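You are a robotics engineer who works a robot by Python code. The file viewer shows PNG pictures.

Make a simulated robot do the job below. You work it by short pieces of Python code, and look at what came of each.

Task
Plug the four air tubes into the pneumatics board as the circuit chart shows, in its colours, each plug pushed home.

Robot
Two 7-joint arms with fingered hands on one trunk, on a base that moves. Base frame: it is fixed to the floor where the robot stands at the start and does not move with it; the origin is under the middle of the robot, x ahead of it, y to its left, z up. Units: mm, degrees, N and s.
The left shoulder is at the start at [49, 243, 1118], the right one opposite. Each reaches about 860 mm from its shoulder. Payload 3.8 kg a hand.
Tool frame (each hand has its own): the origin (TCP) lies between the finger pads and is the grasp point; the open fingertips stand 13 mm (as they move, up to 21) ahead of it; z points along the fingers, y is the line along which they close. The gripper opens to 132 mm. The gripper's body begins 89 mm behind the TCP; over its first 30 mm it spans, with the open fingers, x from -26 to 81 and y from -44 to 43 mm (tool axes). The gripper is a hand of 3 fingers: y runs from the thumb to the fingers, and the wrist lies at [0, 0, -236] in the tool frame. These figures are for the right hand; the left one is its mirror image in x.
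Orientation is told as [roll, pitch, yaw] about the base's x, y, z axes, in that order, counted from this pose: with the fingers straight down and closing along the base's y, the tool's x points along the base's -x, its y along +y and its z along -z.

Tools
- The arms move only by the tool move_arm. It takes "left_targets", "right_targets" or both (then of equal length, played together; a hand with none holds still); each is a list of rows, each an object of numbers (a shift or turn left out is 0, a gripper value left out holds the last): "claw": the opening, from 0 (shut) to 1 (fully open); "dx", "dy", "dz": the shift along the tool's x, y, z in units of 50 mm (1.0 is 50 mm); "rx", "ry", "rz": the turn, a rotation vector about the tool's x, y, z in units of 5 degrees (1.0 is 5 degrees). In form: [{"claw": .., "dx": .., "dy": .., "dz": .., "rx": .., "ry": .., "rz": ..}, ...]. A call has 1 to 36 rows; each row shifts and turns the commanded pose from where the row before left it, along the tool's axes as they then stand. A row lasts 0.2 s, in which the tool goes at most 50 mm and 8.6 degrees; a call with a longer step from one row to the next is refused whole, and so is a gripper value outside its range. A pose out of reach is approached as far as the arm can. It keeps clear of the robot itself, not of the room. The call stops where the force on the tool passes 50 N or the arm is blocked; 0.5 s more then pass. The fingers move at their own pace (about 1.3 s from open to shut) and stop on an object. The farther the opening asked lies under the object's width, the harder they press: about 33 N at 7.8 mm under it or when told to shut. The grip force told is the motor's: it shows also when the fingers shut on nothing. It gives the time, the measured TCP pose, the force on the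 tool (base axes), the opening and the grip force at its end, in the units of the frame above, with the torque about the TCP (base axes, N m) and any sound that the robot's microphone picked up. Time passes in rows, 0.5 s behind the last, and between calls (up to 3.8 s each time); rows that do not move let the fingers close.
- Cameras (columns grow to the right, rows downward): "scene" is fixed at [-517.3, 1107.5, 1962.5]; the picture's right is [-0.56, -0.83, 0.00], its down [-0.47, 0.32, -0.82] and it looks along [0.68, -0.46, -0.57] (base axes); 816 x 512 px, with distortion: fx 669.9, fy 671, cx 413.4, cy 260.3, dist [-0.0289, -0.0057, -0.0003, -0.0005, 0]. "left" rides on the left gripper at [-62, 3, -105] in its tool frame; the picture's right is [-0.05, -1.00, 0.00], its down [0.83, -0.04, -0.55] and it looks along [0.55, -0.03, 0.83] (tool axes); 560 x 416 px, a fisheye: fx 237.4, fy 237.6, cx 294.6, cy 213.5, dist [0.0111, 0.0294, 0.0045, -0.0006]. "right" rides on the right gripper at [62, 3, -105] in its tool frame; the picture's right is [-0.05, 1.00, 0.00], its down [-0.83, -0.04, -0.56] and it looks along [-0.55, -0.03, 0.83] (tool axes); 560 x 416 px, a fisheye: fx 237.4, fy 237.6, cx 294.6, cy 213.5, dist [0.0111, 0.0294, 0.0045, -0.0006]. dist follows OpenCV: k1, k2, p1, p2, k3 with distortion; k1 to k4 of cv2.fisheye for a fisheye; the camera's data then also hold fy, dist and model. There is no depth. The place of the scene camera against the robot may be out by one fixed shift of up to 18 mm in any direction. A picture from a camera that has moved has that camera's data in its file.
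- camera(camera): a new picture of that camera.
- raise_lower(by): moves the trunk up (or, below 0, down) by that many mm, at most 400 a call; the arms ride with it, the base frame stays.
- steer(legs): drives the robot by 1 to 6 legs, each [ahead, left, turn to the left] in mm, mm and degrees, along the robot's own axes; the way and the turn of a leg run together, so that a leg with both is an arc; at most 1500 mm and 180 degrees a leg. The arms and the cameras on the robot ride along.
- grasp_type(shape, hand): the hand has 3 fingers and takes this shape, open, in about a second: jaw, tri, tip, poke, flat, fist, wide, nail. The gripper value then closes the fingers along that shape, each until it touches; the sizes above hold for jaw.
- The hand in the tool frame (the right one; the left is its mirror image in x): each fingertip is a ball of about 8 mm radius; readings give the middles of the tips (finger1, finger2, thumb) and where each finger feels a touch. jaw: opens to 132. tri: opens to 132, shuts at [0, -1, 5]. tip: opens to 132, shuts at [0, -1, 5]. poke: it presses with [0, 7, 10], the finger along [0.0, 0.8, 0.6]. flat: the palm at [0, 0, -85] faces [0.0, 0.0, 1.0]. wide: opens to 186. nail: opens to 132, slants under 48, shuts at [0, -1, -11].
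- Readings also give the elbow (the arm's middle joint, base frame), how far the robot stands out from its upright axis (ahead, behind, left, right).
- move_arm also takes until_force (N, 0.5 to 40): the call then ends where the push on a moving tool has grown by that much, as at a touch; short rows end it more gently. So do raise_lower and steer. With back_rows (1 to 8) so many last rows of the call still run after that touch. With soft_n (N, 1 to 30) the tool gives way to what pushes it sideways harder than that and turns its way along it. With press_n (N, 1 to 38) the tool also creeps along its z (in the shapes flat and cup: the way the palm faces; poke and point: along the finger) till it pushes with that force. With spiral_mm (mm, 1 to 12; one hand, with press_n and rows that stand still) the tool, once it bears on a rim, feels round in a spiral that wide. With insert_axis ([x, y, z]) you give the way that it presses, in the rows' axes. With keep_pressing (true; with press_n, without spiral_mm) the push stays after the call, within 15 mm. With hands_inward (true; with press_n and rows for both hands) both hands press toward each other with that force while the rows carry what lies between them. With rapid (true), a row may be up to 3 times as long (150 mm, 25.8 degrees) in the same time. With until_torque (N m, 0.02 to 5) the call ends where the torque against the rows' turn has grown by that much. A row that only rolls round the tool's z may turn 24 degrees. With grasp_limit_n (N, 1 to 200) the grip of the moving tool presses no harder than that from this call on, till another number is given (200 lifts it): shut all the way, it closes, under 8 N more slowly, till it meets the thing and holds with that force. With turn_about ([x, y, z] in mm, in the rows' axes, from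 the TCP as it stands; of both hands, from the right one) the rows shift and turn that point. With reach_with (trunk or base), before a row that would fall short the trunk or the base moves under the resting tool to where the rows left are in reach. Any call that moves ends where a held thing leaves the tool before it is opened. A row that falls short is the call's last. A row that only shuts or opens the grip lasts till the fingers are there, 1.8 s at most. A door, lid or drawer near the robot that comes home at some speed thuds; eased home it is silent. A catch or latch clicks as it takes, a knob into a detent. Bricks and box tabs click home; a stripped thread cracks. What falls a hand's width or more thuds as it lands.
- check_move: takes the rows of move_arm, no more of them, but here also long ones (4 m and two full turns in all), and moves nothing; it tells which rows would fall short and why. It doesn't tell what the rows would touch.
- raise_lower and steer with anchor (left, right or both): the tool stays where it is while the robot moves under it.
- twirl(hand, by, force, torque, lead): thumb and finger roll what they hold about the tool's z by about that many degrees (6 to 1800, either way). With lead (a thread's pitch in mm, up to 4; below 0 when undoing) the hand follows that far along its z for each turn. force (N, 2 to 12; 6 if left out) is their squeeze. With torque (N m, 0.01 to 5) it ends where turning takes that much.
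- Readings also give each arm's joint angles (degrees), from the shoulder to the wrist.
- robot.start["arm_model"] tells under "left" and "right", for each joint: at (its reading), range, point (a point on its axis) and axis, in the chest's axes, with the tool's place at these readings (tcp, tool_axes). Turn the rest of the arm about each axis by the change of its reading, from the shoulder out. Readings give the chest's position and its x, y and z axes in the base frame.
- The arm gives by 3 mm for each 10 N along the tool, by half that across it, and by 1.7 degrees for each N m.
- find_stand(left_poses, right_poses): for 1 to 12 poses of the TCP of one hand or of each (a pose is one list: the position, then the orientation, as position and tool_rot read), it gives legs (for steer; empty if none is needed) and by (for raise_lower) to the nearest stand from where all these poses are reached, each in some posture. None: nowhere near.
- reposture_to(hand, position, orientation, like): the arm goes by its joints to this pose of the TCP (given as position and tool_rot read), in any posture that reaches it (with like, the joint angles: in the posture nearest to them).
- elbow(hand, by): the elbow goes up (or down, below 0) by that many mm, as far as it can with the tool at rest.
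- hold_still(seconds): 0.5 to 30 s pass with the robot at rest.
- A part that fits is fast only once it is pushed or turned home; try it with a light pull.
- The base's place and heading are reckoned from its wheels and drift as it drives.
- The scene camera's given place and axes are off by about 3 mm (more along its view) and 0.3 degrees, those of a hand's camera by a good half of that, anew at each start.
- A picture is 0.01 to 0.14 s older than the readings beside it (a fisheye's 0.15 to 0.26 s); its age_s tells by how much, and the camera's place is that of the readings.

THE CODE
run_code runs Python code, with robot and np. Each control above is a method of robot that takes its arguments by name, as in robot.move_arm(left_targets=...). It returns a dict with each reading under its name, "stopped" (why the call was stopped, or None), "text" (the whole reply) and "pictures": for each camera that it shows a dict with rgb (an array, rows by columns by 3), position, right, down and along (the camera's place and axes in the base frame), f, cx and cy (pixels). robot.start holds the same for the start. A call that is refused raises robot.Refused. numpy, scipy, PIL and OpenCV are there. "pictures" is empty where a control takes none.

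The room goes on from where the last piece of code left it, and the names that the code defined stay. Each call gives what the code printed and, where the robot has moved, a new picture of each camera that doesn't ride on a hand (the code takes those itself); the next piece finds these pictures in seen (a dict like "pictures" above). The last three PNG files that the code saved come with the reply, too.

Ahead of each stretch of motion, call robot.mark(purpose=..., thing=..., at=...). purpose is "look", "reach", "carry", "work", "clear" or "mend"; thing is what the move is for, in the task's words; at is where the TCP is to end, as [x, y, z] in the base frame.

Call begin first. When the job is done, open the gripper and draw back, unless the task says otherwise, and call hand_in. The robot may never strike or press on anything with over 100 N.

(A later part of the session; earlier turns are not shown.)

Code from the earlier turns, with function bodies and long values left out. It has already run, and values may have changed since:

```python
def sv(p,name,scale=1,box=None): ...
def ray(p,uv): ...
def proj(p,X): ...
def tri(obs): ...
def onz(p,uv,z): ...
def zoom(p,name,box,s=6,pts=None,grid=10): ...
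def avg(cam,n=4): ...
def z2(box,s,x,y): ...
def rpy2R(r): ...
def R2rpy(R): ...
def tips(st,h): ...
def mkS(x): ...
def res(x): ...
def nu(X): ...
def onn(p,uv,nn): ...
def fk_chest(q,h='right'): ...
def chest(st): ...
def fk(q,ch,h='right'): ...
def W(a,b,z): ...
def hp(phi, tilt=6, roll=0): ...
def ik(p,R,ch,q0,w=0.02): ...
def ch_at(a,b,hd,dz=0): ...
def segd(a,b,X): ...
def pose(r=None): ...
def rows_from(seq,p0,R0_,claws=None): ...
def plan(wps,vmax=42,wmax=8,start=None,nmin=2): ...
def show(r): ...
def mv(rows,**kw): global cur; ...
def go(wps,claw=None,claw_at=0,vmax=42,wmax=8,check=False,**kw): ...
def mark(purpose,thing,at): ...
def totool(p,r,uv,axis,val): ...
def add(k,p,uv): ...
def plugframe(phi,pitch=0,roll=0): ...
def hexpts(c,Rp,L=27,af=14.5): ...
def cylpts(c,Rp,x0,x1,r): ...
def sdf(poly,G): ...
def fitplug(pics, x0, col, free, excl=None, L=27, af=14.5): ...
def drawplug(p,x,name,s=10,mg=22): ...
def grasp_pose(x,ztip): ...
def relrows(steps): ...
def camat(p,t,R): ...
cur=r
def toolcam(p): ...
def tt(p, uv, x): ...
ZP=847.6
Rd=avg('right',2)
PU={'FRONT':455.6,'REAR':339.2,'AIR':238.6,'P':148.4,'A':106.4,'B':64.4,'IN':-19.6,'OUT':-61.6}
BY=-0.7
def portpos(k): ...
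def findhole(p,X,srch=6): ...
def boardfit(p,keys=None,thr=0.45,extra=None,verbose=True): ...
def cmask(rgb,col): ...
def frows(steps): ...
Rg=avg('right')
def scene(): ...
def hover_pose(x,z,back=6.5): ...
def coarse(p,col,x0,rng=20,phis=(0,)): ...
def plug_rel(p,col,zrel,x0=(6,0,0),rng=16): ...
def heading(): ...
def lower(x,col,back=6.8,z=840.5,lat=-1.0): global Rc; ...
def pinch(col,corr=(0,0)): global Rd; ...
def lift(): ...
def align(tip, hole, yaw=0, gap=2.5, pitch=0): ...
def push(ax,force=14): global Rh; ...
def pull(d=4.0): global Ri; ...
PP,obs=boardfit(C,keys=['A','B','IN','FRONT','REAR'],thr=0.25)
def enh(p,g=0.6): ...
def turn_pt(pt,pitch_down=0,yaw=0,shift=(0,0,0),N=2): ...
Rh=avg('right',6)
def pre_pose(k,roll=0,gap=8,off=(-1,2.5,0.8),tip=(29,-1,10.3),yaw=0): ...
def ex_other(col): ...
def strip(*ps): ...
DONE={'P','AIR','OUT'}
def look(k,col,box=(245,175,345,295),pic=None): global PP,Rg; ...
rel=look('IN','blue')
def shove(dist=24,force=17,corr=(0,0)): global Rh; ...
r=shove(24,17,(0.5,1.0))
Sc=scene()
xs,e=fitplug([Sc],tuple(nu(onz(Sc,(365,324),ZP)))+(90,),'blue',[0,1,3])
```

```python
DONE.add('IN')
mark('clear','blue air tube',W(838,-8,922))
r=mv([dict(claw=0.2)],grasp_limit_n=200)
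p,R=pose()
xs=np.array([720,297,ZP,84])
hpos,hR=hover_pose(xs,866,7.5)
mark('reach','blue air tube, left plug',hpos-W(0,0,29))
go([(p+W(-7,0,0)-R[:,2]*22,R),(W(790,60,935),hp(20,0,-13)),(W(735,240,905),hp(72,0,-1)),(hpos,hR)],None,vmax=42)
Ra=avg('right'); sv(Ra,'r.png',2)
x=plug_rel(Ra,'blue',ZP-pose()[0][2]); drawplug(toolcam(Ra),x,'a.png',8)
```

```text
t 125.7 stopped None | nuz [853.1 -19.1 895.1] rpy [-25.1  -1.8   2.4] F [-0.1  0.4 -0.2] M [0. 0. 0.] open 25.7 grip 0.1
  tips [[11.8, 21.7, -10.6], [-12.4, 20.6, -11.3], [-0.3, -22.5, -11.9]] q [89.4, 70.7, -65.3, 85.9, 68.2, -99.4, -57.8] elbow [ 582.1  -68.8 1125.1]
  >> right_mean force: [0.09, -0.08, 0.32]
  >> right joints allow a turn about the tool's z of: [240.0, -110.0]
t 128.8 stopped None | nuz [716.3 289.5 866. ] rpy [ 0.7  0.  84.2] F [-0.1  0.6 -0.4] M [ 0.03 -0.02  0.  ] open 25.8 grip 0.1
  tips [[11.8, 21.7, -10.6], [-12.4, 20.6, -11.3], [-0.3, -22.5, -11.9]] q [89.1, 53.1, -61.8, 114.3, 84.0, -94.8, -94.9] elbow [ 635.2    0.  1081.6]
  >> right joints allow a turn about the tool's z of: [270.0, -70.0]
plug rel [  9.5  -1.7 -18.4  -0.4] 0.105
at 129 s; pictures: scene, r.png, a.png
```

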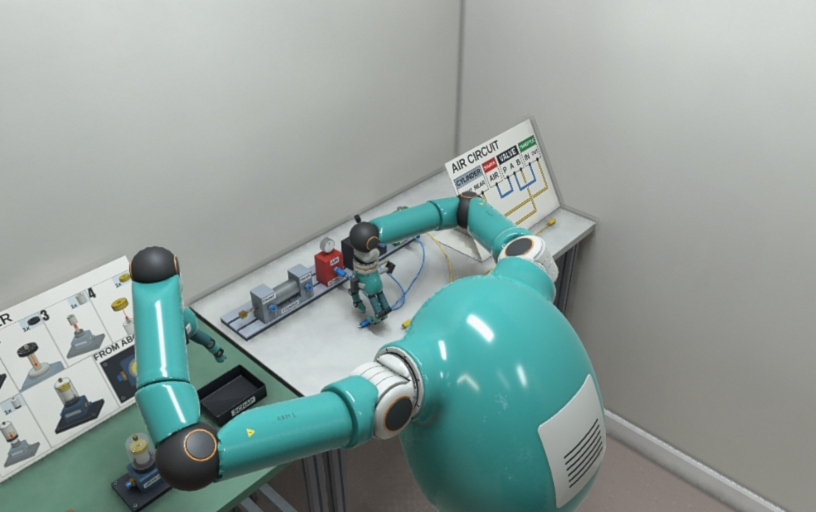

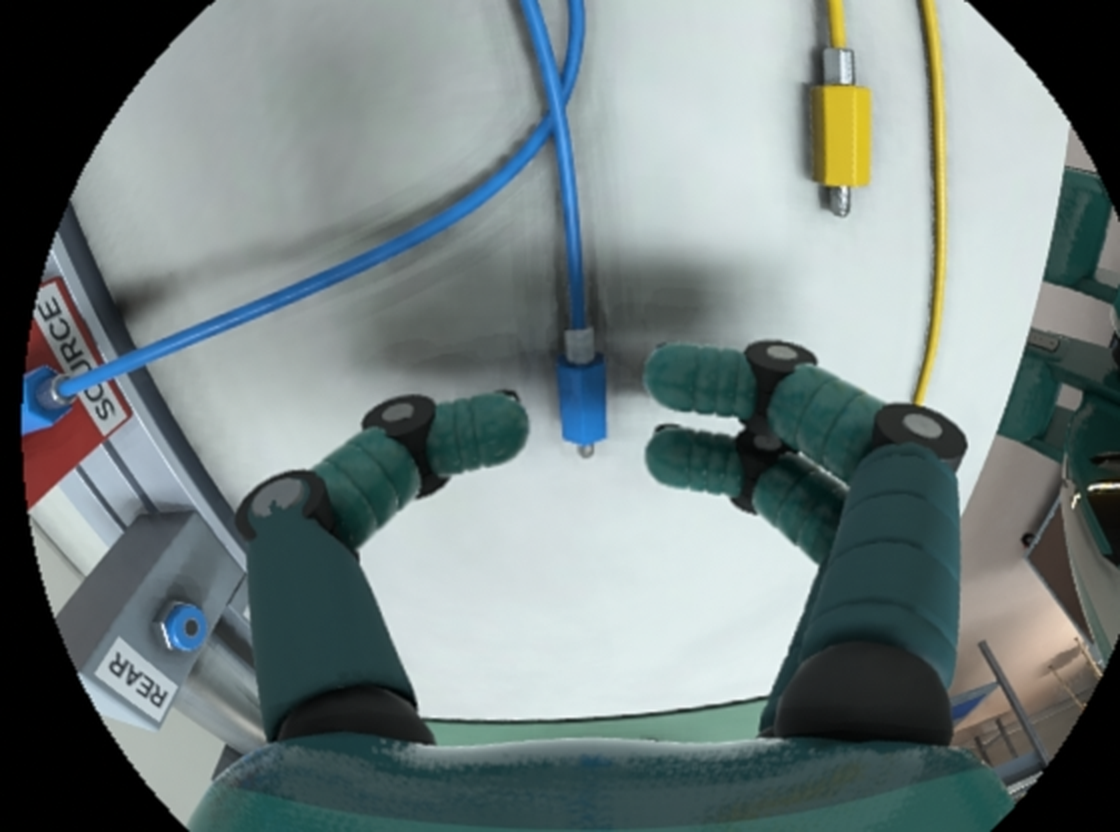

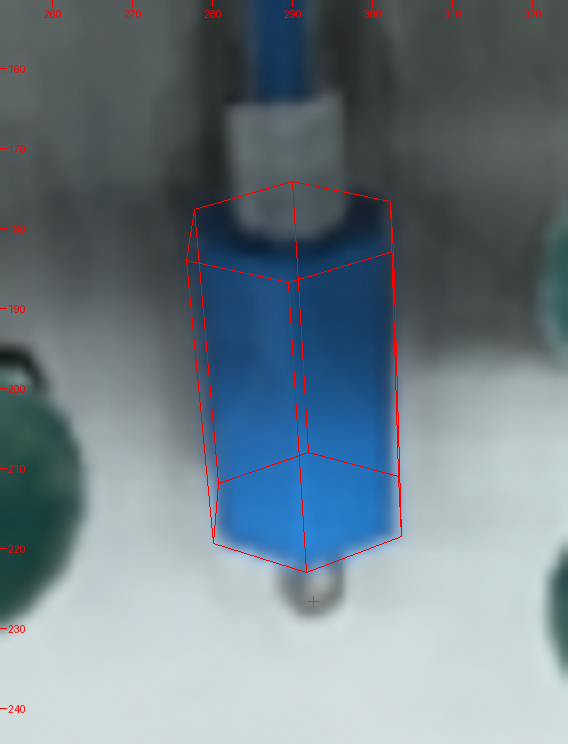

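```python
x=lower(x,'blue',back=8.0)
if abs(x[0]-8)<4 and abs(x[1]+1)<4:
    r=pinch('blue',(x[0]-8.0,(x[1]+1)*0.7)); x=plug_rel(Rd,'blue',10,(8,-1,0),6)
```

```text
t 130.1 stopped None | nuz [717.3 291.6 839.8] rpy [ 0.  -0.1 83.5] F [ 0.9 -0.2 -0.3] M [ 0.02 -0.01  0.01] open 25.8 grip 0.1
  tips [[11.8, 21.7, -10.6], [-12.4, 20.6, -11.3], [-0.3, -22.5, -11.9]] q [86.8, 52.1, -63.5, 113.9, 80.1, -92.7, -94.5] elbow [ 633.5    3.5 1064.8]
  >> right joints allow a turn about the tool's z of: [270.0, -80.0]
plug rel [7.4 0.2 7.8 0.4] 0.136
t 132.7 stopped None | nuz [715.9 291.2 835.4] rpy [-0.1 -0.2 83.6] F [ 0.2 -0.4  2. ] M [-0.02  0.06  0.01] open 10.7 grip 4.5
  tips [[11.3, 9.9, -11.4], [-12.2, 14.6, -11.2], [0.3, -14.5, -12.1]] q [86.4, 52.2, -63.7, 114.1, 79.7, -92.4, -94.5] elbow [ 631.4    3.7 1064.9]
  >> right_mean force: [-0.11, 0.01, 2.23]
  >> right_touch: [[11.1, 5.0, -10.5], [-11.6, 8.6, -9.1], [0.3, -9.0, -10.6]]
  >> right joints allow a turn about the tool's z of: [270.0, -80.0]
plug rel [ 9.7 -0.2 10.  -1.4] 0.134
at 133 s; pictures: scene, a.png
```

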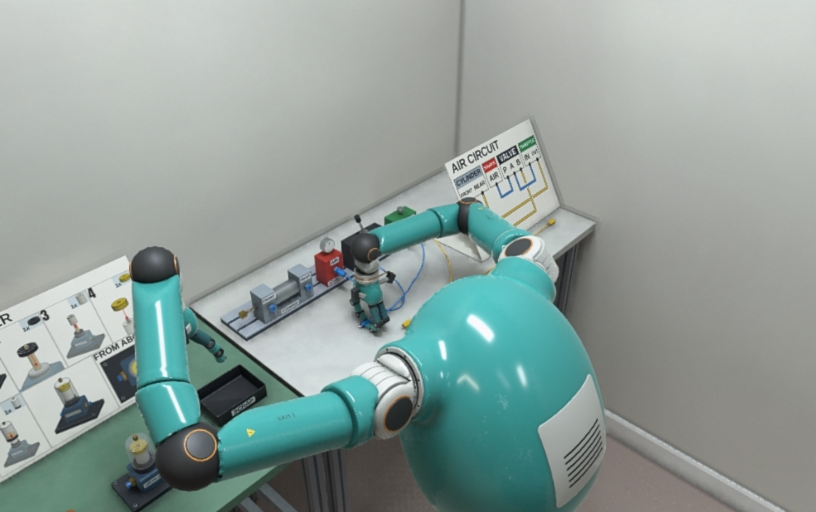

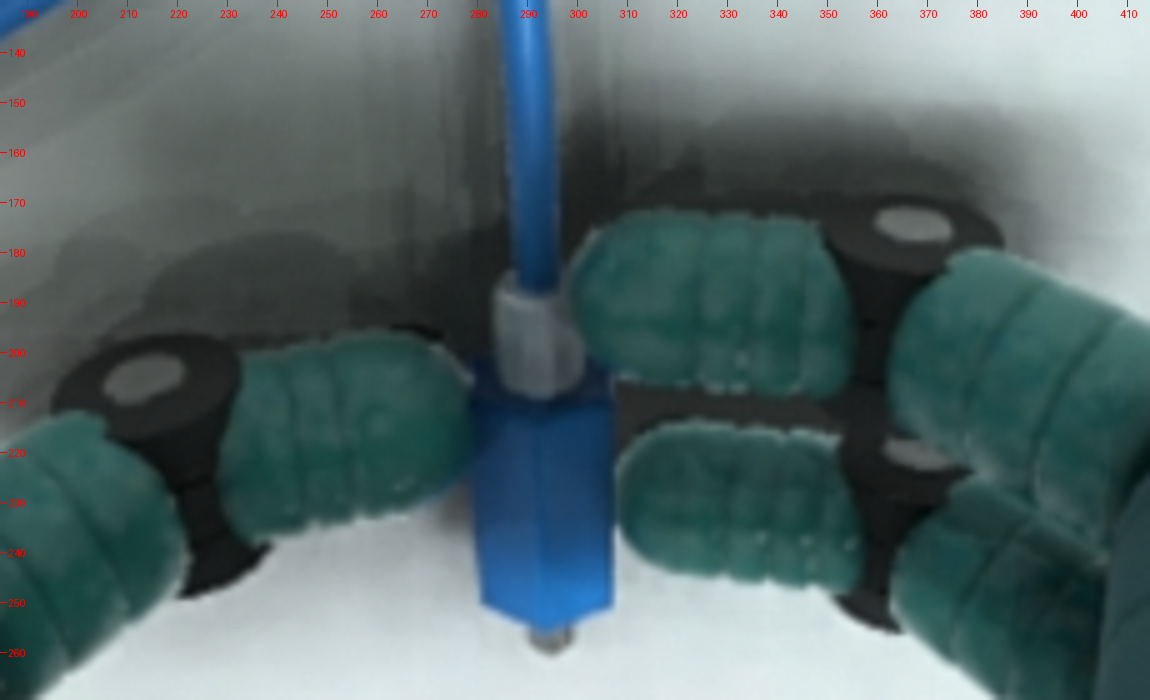

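```python
pp,pR=pre_pose('A',24,10,off=(-2,2.5,1.0),tip=(31,-1,9.5)); print(nu(pp))
mark('carry','blue air tube, left plug',pp)
lift()
go([(W(728,235,895),hp(66,0,2)),(W(770,145,915),hp(26,0,13)),(W(812,114,899),hp(4,0,23)),(pp,pR)],None,vmax=30,grasp_limit_n=20)
rel=look('A','blue'); sv(Rg,'r.png',2); strip(Rd,Rg)
```

```text
[833.5 114.2 893.7]
t 133.6 stopped None | nuz [715.8 291.3 855.5] rpy [-0.1 -0.2 83.6] F [ 0.3 -0.2  0.2] M [0.02 0.02 0.02] open 10.7 grip 4.6
  tips [[11.9, 11.5, -11.0], [-12.2, 14.6, -11.2], [0.3, -14.5, -12.1]] q [88.0, 52.8, -62.4, 114.7, 81.9, -94.0, -94.0] elbow [ 633.     1.7 1075.2]
  >> right_touch: [[12.5, 3.5, -10.4], [-10.8, 7.4, -11.3], [-0.2, -7.8, -9.7]]
  >> right joints allow a turn about the tool's z of: [270.0, -80.0]
t 136.7 stopped None | nuz [833.1 114.3 895.6] rpy [23.6 -0.1 -0.9] F [ 0.8  0.2 -0.2] M [-0.07 -0.03  0.05] open 7.0 grip 20.4
  tips [[12.1, 8.9, -12.0], [-11.8, 11.8, -10.7], [0.2, -12.3, -12.8]] q [76.8, 73.5, -48.3, 84.6, 105.9, -81.8, -62.3] elbow [ 553.9  -90.3 1097.1]
  >> right_touch: [[12.9, 2.8, -10.1], [-11.0, 7.0, -11.0], [0.0, -7.3, -9.9]]
  >> right joints allow a turn about the tool's z of: [240.0, -110.0]
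holes {'A': [294.9, 267.2], 'B': [225.7, 290.2]} 
 shift [-3.05  2.86  2.1   0.02  0.01  0.03] res px [-0.1  0.1  0.1 -0. ]
A rel [40.4 -1.   8.6]
at 137 s; pictures: scene, a.png, r.png, c.png
```

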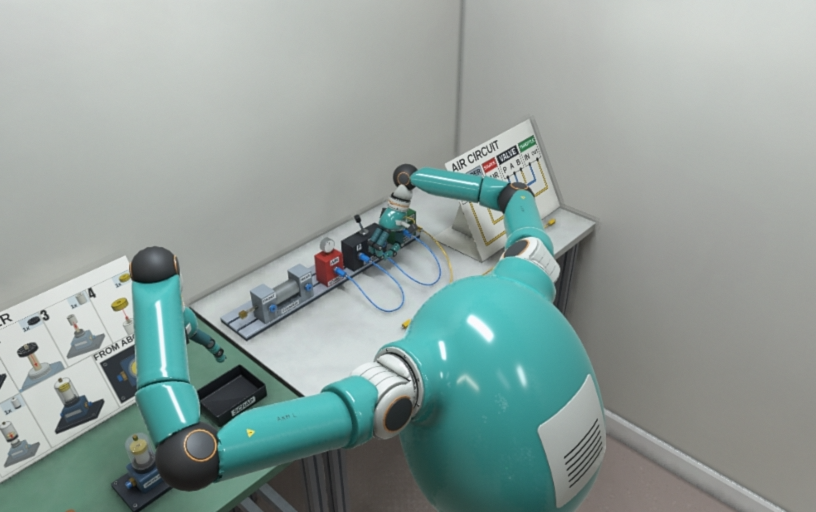

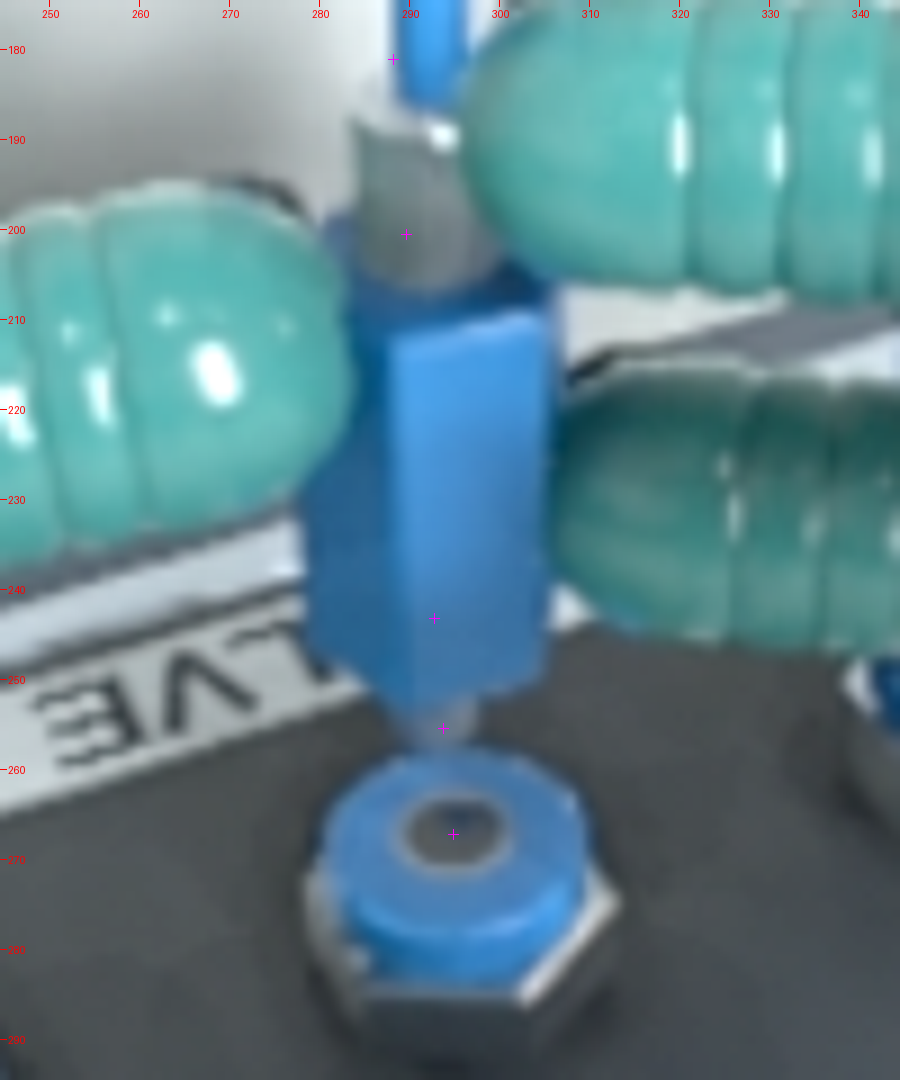

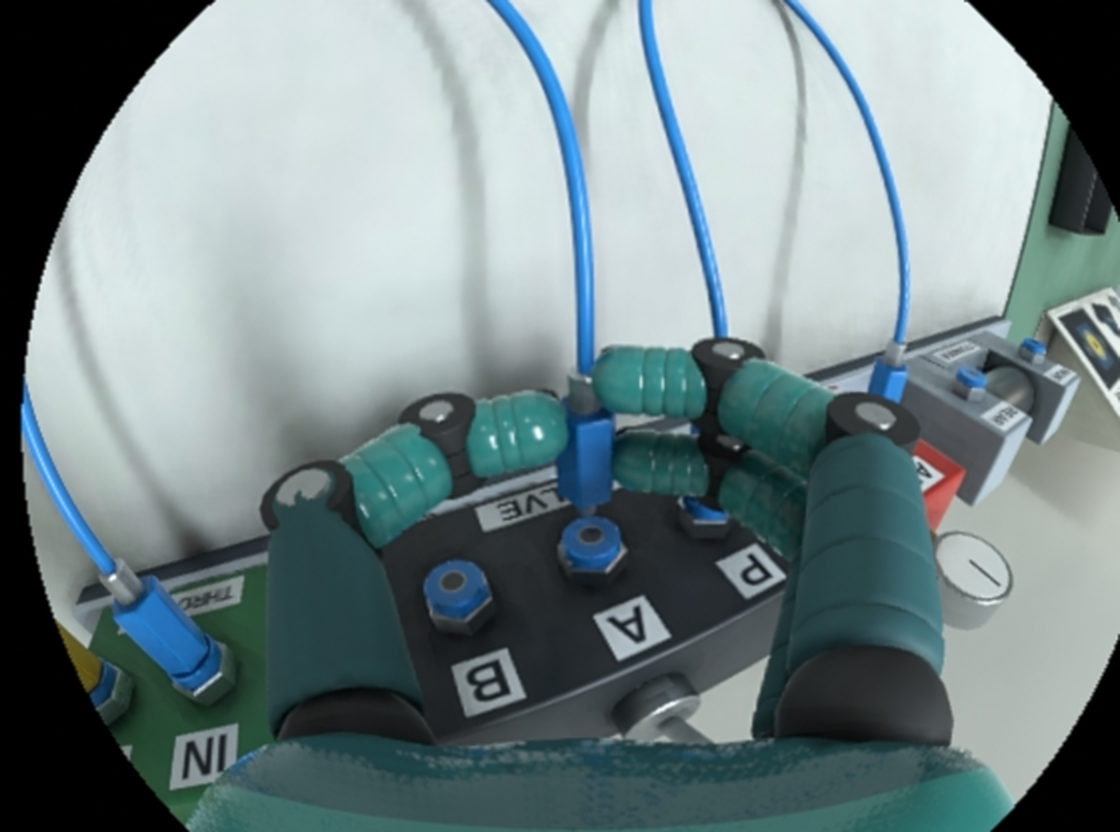

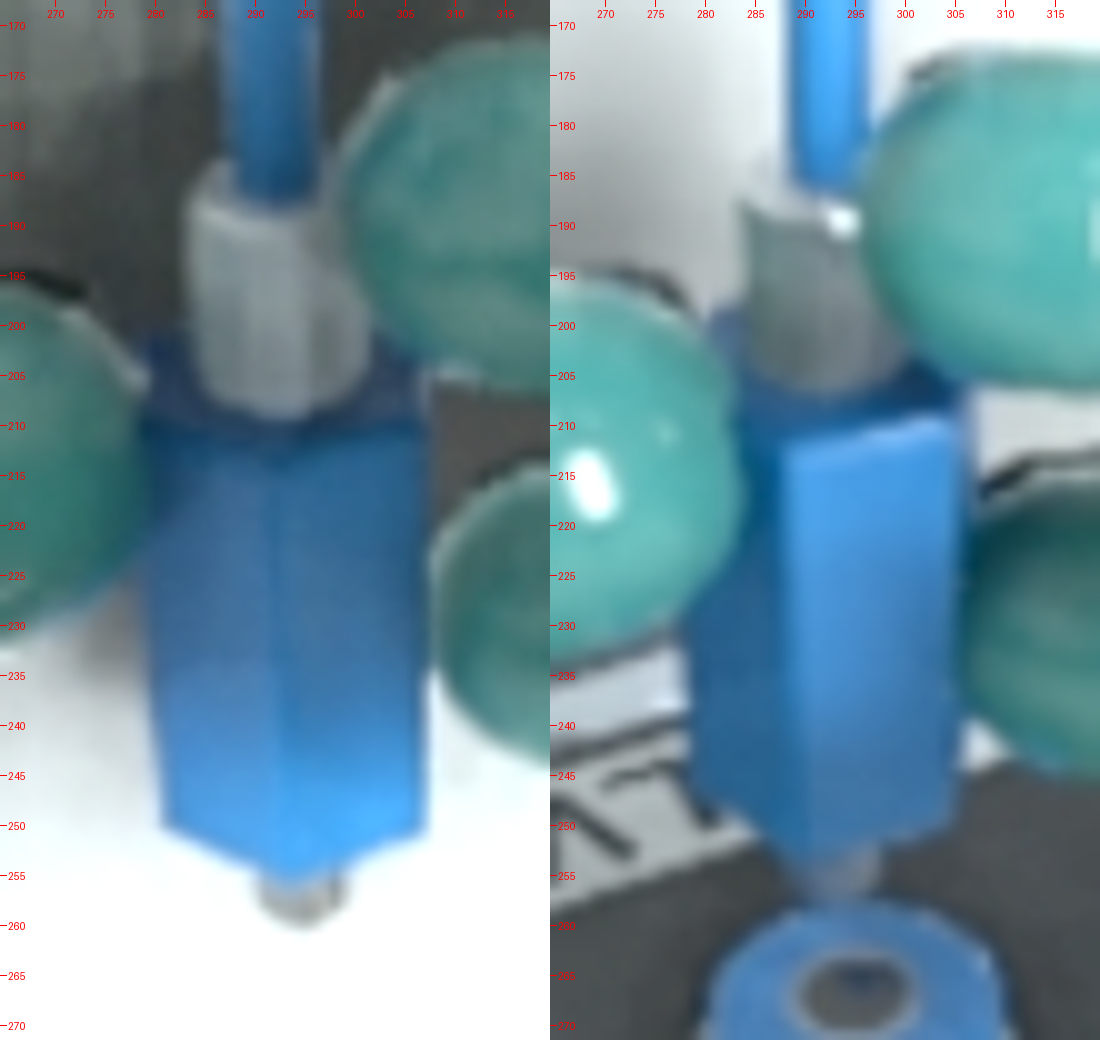

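```python
mark('work','blue air tube, plug into A',W(854,114,895))
ax=align((31,-1.3,9.6),rel,2.2,gap=3,pitch=-0.5)
rel=look('A','blue')
```

```text
t 137.6 stopped None | nuz [840.2 113.8 892.8] rpy [23.9 -1.4  1. ] F [ 0.2  0.  -0.1] M [-0.06 -0.    0.01] open 7.0 grip 20.1
  tips [[12.1, 8.9, -12.0], [-11.8, 11.8, -10.7], [0.2, -12.3, -12.8]] q [77.1, 72.5, -48.1, 82.8, 105.6, -82.0, -65.5] elbow [ 558.5  -87.  1093.4]
  >> right_touch: [[11.7, 1.6, -10.1], [-10.8, 6.7, -10.7], [-0.3, -7.3, -9.3]]
  >> right joints allow a turn about the tool's z of: [240.0, -100.0]
holes {'A': [292.3, 261.8], 'B': [220.6, 283.9]} 
 shift [-1.26  2.24  0.26 -0.01  0.    0.04] res px [-0.   0.1 -0.  -0.1]
A rel [35.1 -2.2  9.3]
at 138 s; pictures: scene, a.png
```

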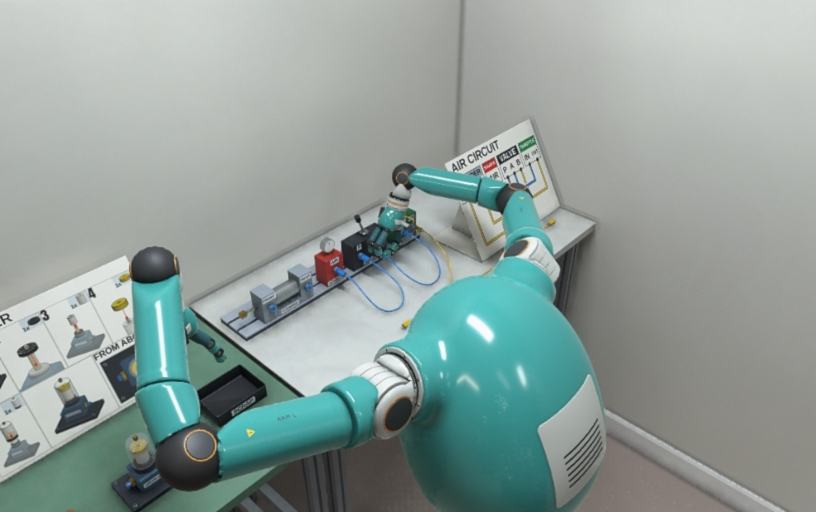

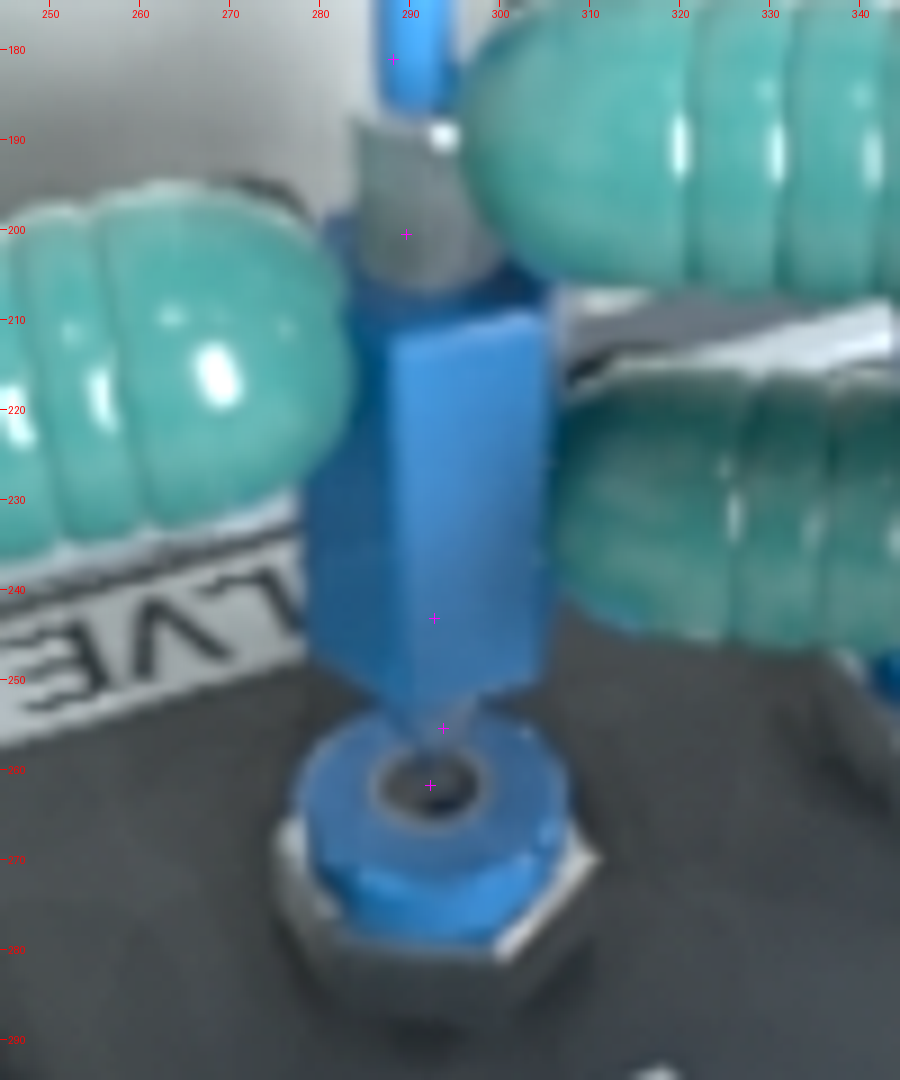

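```python
r=shove(26,17,(-0.4,-0.2))
if 'snap' in r['text']: pull(4.0)
Sc=scene(); zoom(Sc,'a.png',(330,225,470,345),9)
```

```text
t 141.7 stopped stopped in row 18 (right hand): the force on the tool changed by as much as was asked; the commanded pose now lies on the row's line, as far along as the tool got | nuz [854.4 113.2 894.2] rpy [23.7 -1.4  1. ] F [-4.5  0.6  1.9] M [-0.02 -0.09 -0.01] open 6.9 grip 20.1
  tips [[12.1, 8.9, -12.0], [-11.8, 11.8, -10.7], [0.2, -12.3, -12.8]] q [78.4, 70.2, -48.3, 78.8, 104.6, -83.3, -67.0] elbow [ 569.1  -80.1 1092.5]
  >> right_touch: [[11.3, 4.0, -9.4], [-11.1, 6.5, -11.5], [0.2, -6.6, -10.8]]
  >> right joints allow a turn about the tool's z of: [240.0, -100.0]
  >> heard: snap
  >> stopped in row 18 (right hand): the force on the tool changed by as much as was asked; the commanded pose now lies on the row's line, as far along as the tool got
t 143.1 stopped None | nuz [854.5 112.8 894.2] rpy [23.8 -1.4  1.1] F [3.6 0.9 0. ] M [-0.03  0.02  0.03] open 6.8 grip 19.3
  tips [[12.1, 8.9, -12.0], [-11.8, 11.8, -10.7], [0.2, -12.3, -12.8]] q [78.3, 70.5, -48.1, 79.2, 104.7, -83.2, -66.7] elbow [ 564.5  -82.1 1095.1]
  >> right_mean force: [3.36, 0.97, 0.21]
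  >> right_touch: [[11.5, 3.6, -9.9], [-11.2, 6.9, -10.6], [0.1, -7.0, -10.7]]
  >> right joints allow a turn about the tool's z of: [240.0, -100.0]
at 143 s; pictures: scene, b.png, c.png, a.png
```

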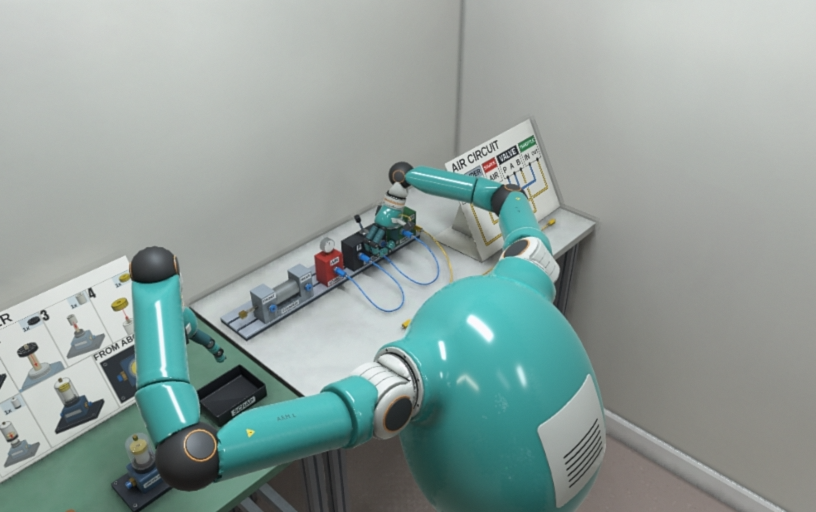

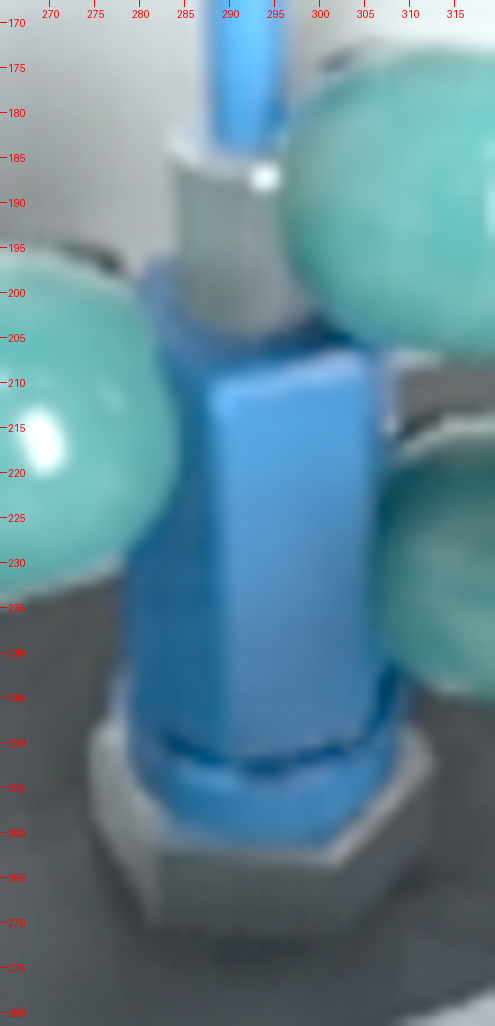

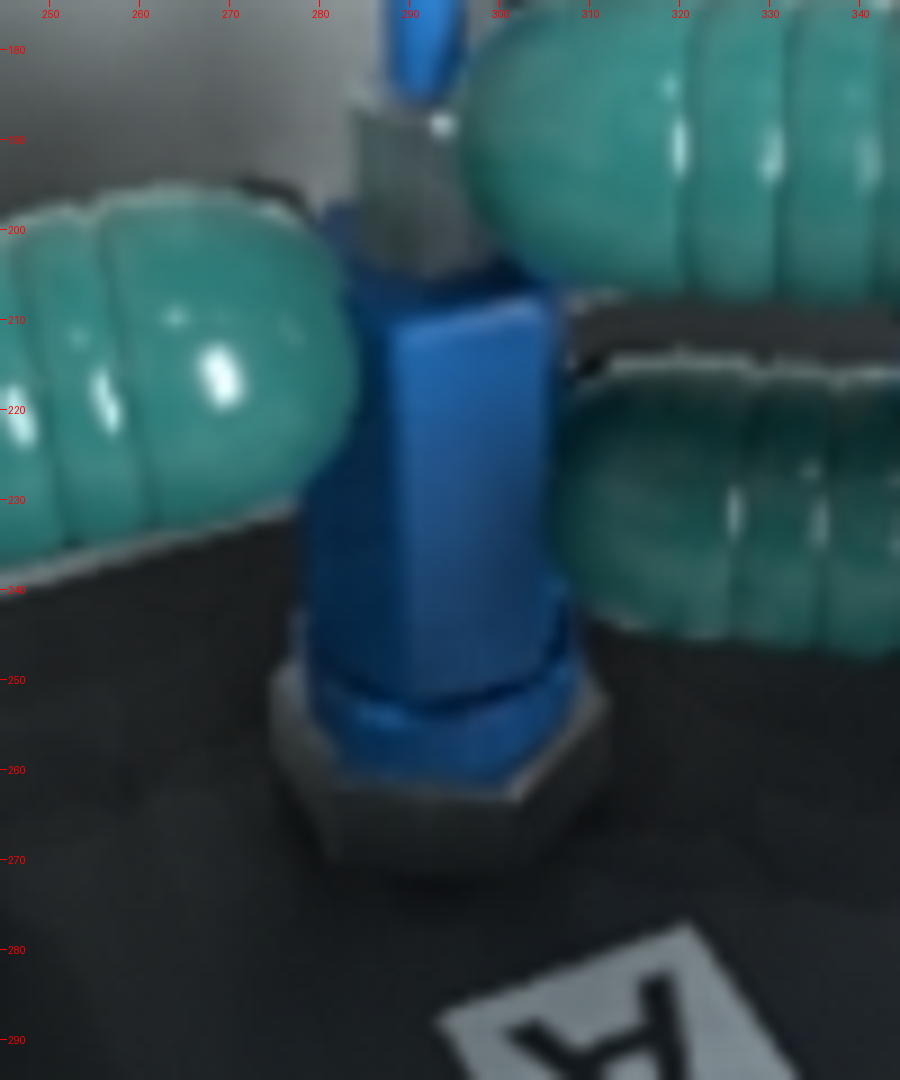

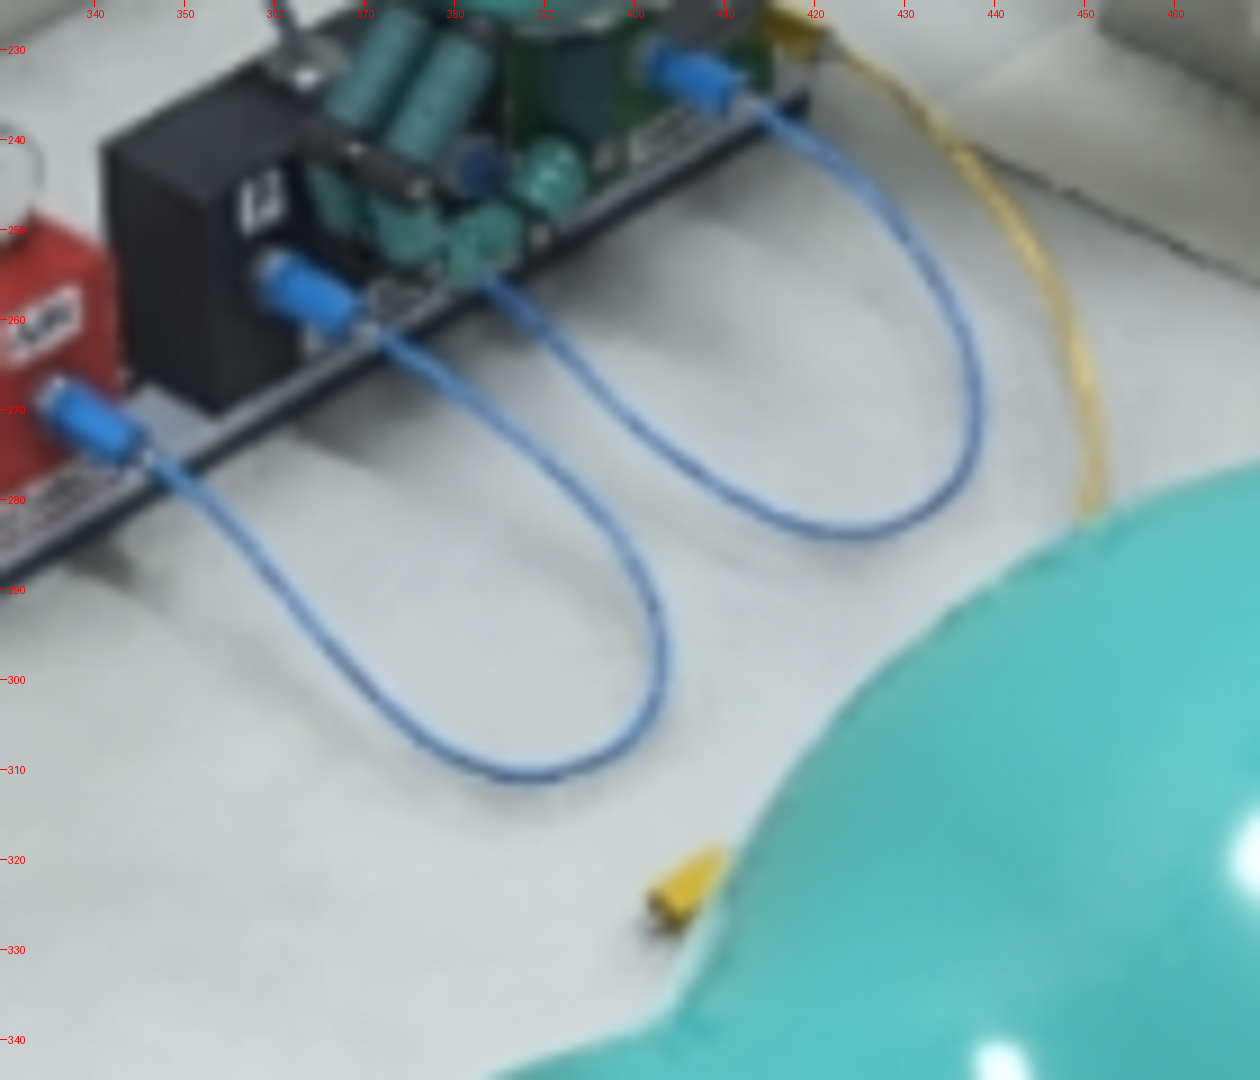

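```python
DONE.add('A')
xs,e=fitplug([Ra],tuple(nu(onz(Ra,(420,67),ZP)))+(90,),'yellow',[0,1,3],L=24.3,af=14.5); print(xs.round(1),e)
mark('clear','blue air tube',W(840,106,920))
r=mv([dict(claw=0.2)],grasp_limit_n=200)
p,R=pose()
hpos,hR=hover_pose(xs,866,8)
wps=[(p+W(-7,0,0)-R[:,2]*22,R),(W(770,135,930),hp(28,0,13)),(W(665,205,895),hp(80,0,1)),(hpos,hR)]
go(wps,check=True)
mark('reach','yellow air tube, left plug',hpos-W(0,0,29))
go(wps,None,vmax=42)
Ra=avg('right'); sv(Ra,'r.png',2)
x=plug_rel(Ra,'yellow',ZP-pose()[0][2]); drawplug(toolcam(Ra),x,'a.png',8)
```

```text
[640.7 231.  847.6  90.1   0.    0.   24.3  14.5] 0.21437340713144978
t 144.2 stopped None | nuz [851.7 113.6 894.7] rpy [23.8 -1.3  1.1] F [0.5 0.2 0.2] M [ 0.02  0.   -0.01] open 25.8 grip 0.1
  tips [[12.3, 20.2, -11.3], [-11.7, 22.3, -11.4], [0.2, -23.3, -11.1]] q [78.1, 70.7, -48.1, 79.6, 104.8, -83.1, -66.6] elbow [ 569.3  -83.7 1091.3]
  >> right_mean force: [0.96, 0.6, 0.35]
  >> right joints allow a turn about the tool's z of: [240.0, -100.0]
14 every row is in reach
right fingertips at the last pose, as now bent (base frame): [[550.0, 352.0, 875.0], [544.0, 375.0, 875.0], [590.0, 374.0, 875.0]]
t 147.3 stopped None | nuz [638.7 223.5 863.4] rpy [ 0.   0.2 90.2] F [ 0.4  0.8 -0.6] M [-0.04  0.02  0.  ] open 26.0 grip 0.0
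  tips [[12.3, 20.2, -11.3], [-11.7, 22.3, -11.4], [0.2, -23.3, -11.1]] q [79.1, 67.0, -55.4, 134.9, 84.1, -94.7, -95.9] elbow [ 581.   -68.3 1079.7]
  >> right joints allow a turn about the tool's z of: [270.0, -70.0]
plug rel [  7.1   3.3 -15.8  -0.5] 0.182
at 147 s; pictures: scene, r.png, a.png
```

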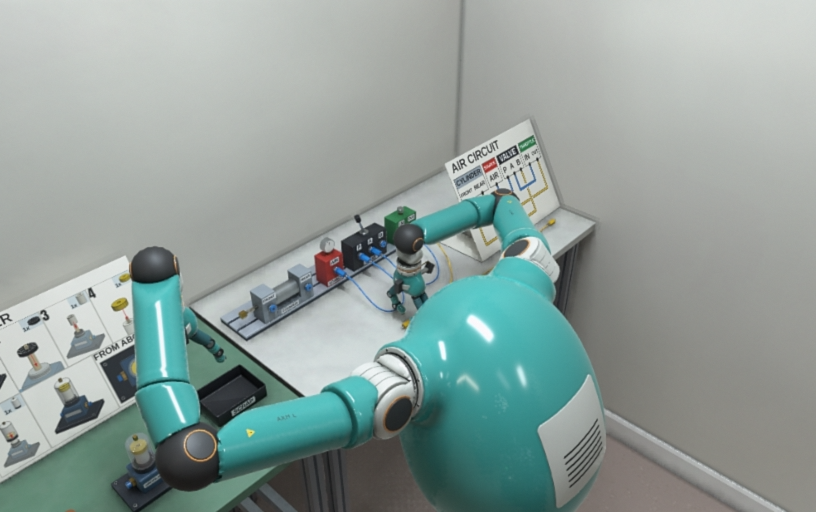

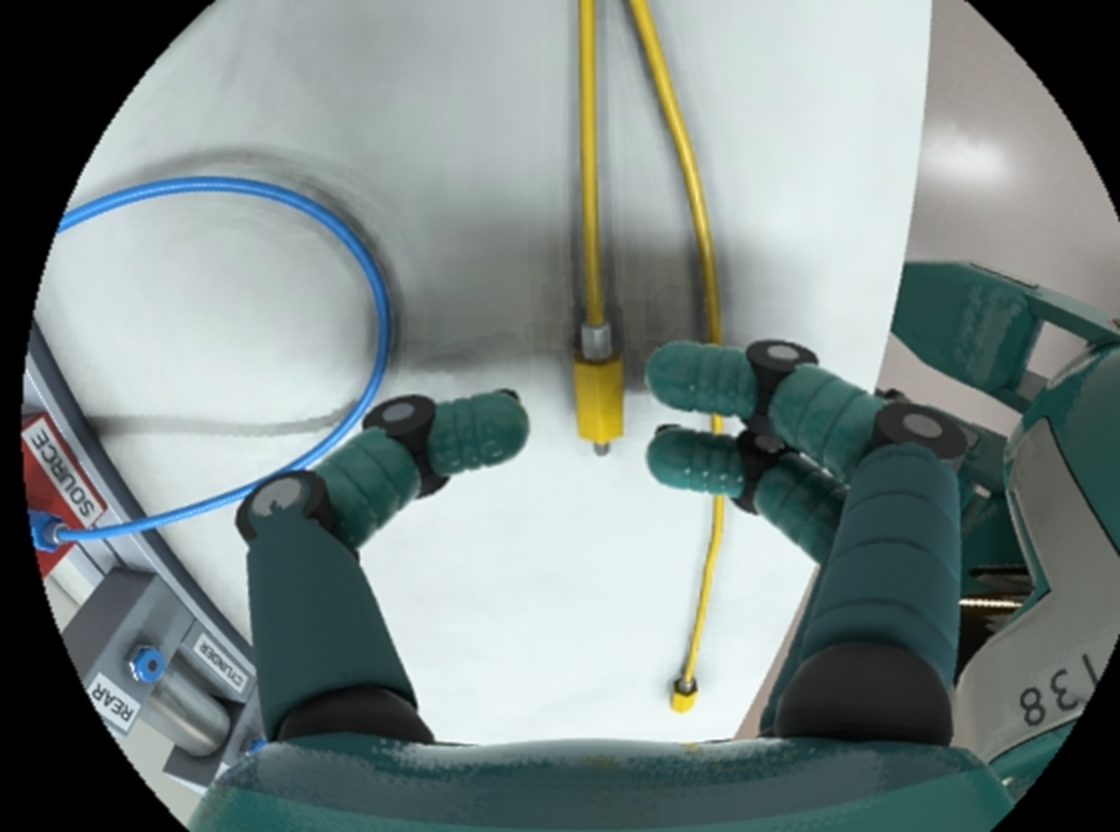

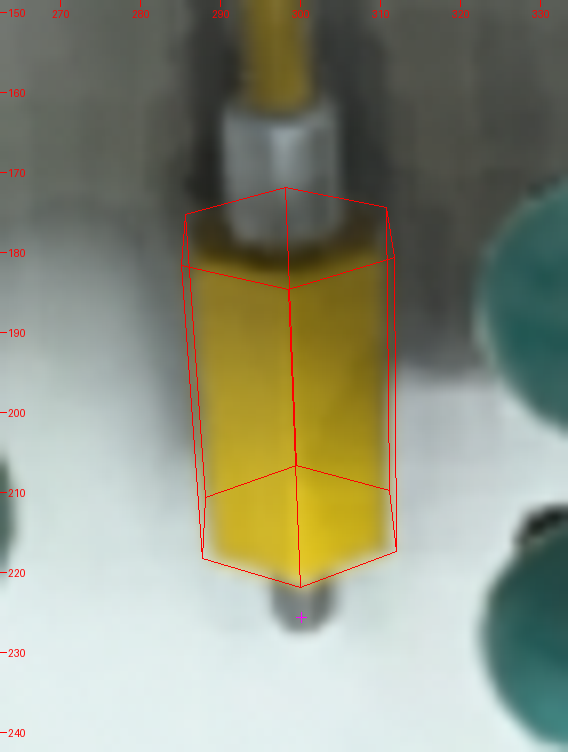

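```python
x=lower(x,'yellow',back=7.0)
if abs(x[0]-7)<4 and abs(x[1]+1)<4:
    r=pinch('yellow',(x[0]-7.0,(x[1]+1)*0.7)); x=plug_rel(Rd,'yellow',10,(8,-1,0),6)
```

```text
t 148.4 stopped None | nuz [635.9 223.8 839.1] rpy [-0.5 -0.1 89.5] F [-0.5  0.9  0.9] M [0.03 0.01 0.  ] open 26.0 grip 0.1
  tips [[12.3, 20.2, -11.3], [-11.7, 22.3, -11.4], [0.2, -23.3, -11.1]] q [76.1, 66.6, -57.2, 135.3, 79.7, -92.7, -95.5] elbow [ 575.1  -70.  1065.7]
  >> right joints allow a turn about the tool's z of: [270.0, -70.0]
plug rel [ 4.  -2.7  8.5  0.2] 0.252
t 151.3 stopped None | nuz [637.1 219.9 838.1] rpy [-0.4  0.1 89.6] F [-0.7 -0.7  2.8] M [-0.04  0.06 -0.01] open 8.5 grip 4.8
  tips [[11.4, 7.3, -10.5], [-11.7, 14.0, -11.6], [-0.1, -15.4, -11.8]] q [75.6, 67.0, -57.2, 135.0, 79.3, -92.3, -96.2] elbow [ 574.9  -71.2 1065.7]
  >> right_mean force: [-0.72, -0.31, 2.56]
  >> right_touch: [[11.1, 2.3, -9.9], [-12.0, 6.6, -9.7], [0.3, -10.6, -9.6]]
  >> right joints allow a turn about the tool's z of: [270.0, -70.0]
plug rel [10.2 -0.3 10.   2.1] 0.18
at 151 s; pictures: scene, a.png
```

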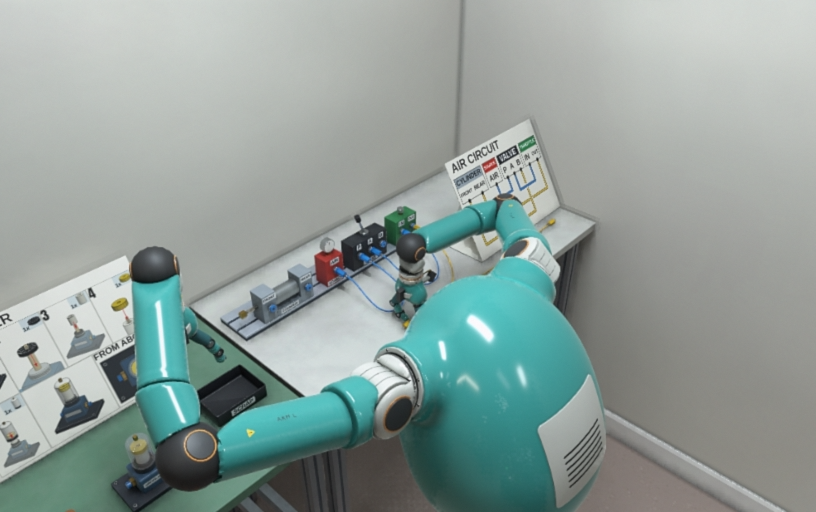

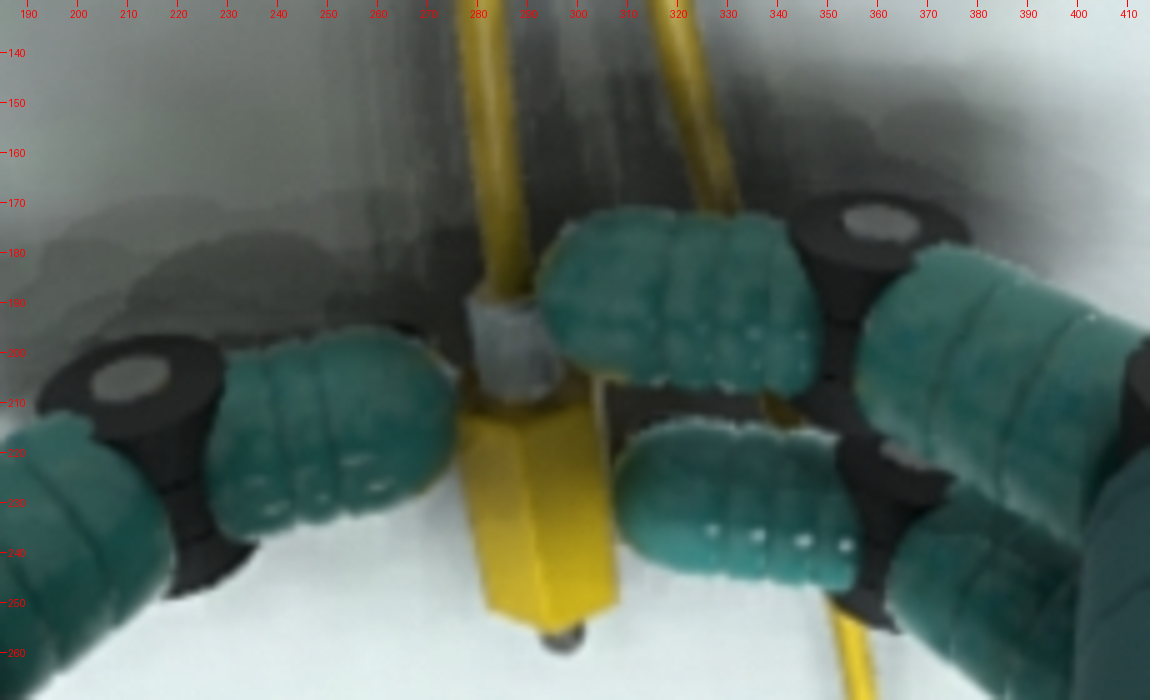

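```python
pp,pR=pre_pose('FRONT',0,10,off=(0,2.5,1.0),tip=(31.5,0,10)); print(nu(pp))
mark('carry','yellow air tube, left plug',pp)
lift()
Re=avg('right',2); zoom(Re,'b.png',(185,100,415,300),4)
wps=[(W(645,380,880),hp(90,0)),(W(668,600,890),hp(80,0))]
go(wps,check=True)
seq,rows=plan(wps+[(W(770,560,895),hp(40,0)),(W(815,478,893),hp(8,0)),(pp,pR)],36); print(len(rows),robot.check_move(right_targets=rows)['text'])
q=np.array(cur['right_joint angles'])
for s in seq[::2]:
    q,e=ik(s[0],s[1],chest(cur),q); _,_,pts=fk(q,chest(cur)); print(nu(s[0]).round(),q.round(),round(e,1),nu(pts[3]).round())
```

```text
[839.3 458.6 892. ]
t 152.4 stopped None | nuz [638.1 220.7 855.6] rpy [-0.4 -0.2 89.5] F [-0.4  0.6 -0.5] M [-0.03 -0.    0.  ] open 7.8 grip 4.5
  tips [[12.7, 8.0, -10.7], [-12.3, 13.6, -11.5], [-0.1, -15.4, -11.8]] q [77.6, 67.7, -55.5, 135.7, 82.5, -93.6, -95.6] elbow [ 576.   -70.5 1075. ]
  >> right_touch: [[10.7, 1.7, -10.4], [-12.9, 7.7, -10.0], [0.1, -9.0, -9.1]]
  >> right joints allow a turn about the tool's z of: [270.0, -70.0]
11 every row is in reach
right fingertips at the last pose, as now bent (base frame): [[498.0, 729.0, 900.0], [491.0, 752.0, 901.0], [521.0, 742.0, 902.0]]
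25 every row is in reach
right fingertips at the last pose, as now bent (base frame): [[692.0, 650.0, 902.0], [714.0, 660.0, 903.0], [709.0, 629.0, 904.0]]
[638. 235. 858.] [ 79.  65. -56. 135.  82. -95. -94.] 0.0 [ 586.  -60. 1073.]
[640. 292. 869.] [ 85.  53. -59. 131.  83. -99. -86.] 0.0 [ 627.   -4. 1064.]
[644. 355. 878.] [  91.   42.  -61.  123.   83. -101.  -82.] 0.0 [ 657.   60. 1063.]
[647. 423. 882.] [  96.   30.  -63.  113.   82. -101.  -78.] 0.0 [ 672.  130. 1065.]
[652. 505. 886.] [ 101.   17.  -65.   98.   80. -100.  -76.] 0.0 [ 672.  211. 1074.]
[659. 574. 888.] [106.   6. -65.  81.  79. -99. -78.] 0.0 [ 656.  278. 1086.]
[669. 600. 890.] [108.   1. -65.  72.  79. -98. -78.] 0.0 [ 646.  304. 1093.]
[700. 592. 892.] [108.   2. -64.  67.  79. -98. -69.] 0.0 [ 648.  300. 1095.]
[744. 575. 894.] [109.   4. -63.  60.  78. -97. -63.] 0.0 [ 652.  292. 1099.]
[776. 554. 895.] [108.   6. -62.  57.  77. -97. -55.] 0.0 [ 656.  282. 1101.]
[794. 518. 894.] [106.  11. -61.  61.  77. -98. -42.] 0.0 [ 666.  250. 1095.]
[814. 479. 893.] [104.  16. -60.  64.  76. -99. -31.] 0.0 [ 673.  218. 1090.]
[839. 459. 892.] [104.  17. -59.  60.  76. -99. -28.] 0.0 [ 674.  212. 1092.]
at 152 s; pictures: scene, b.png
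```

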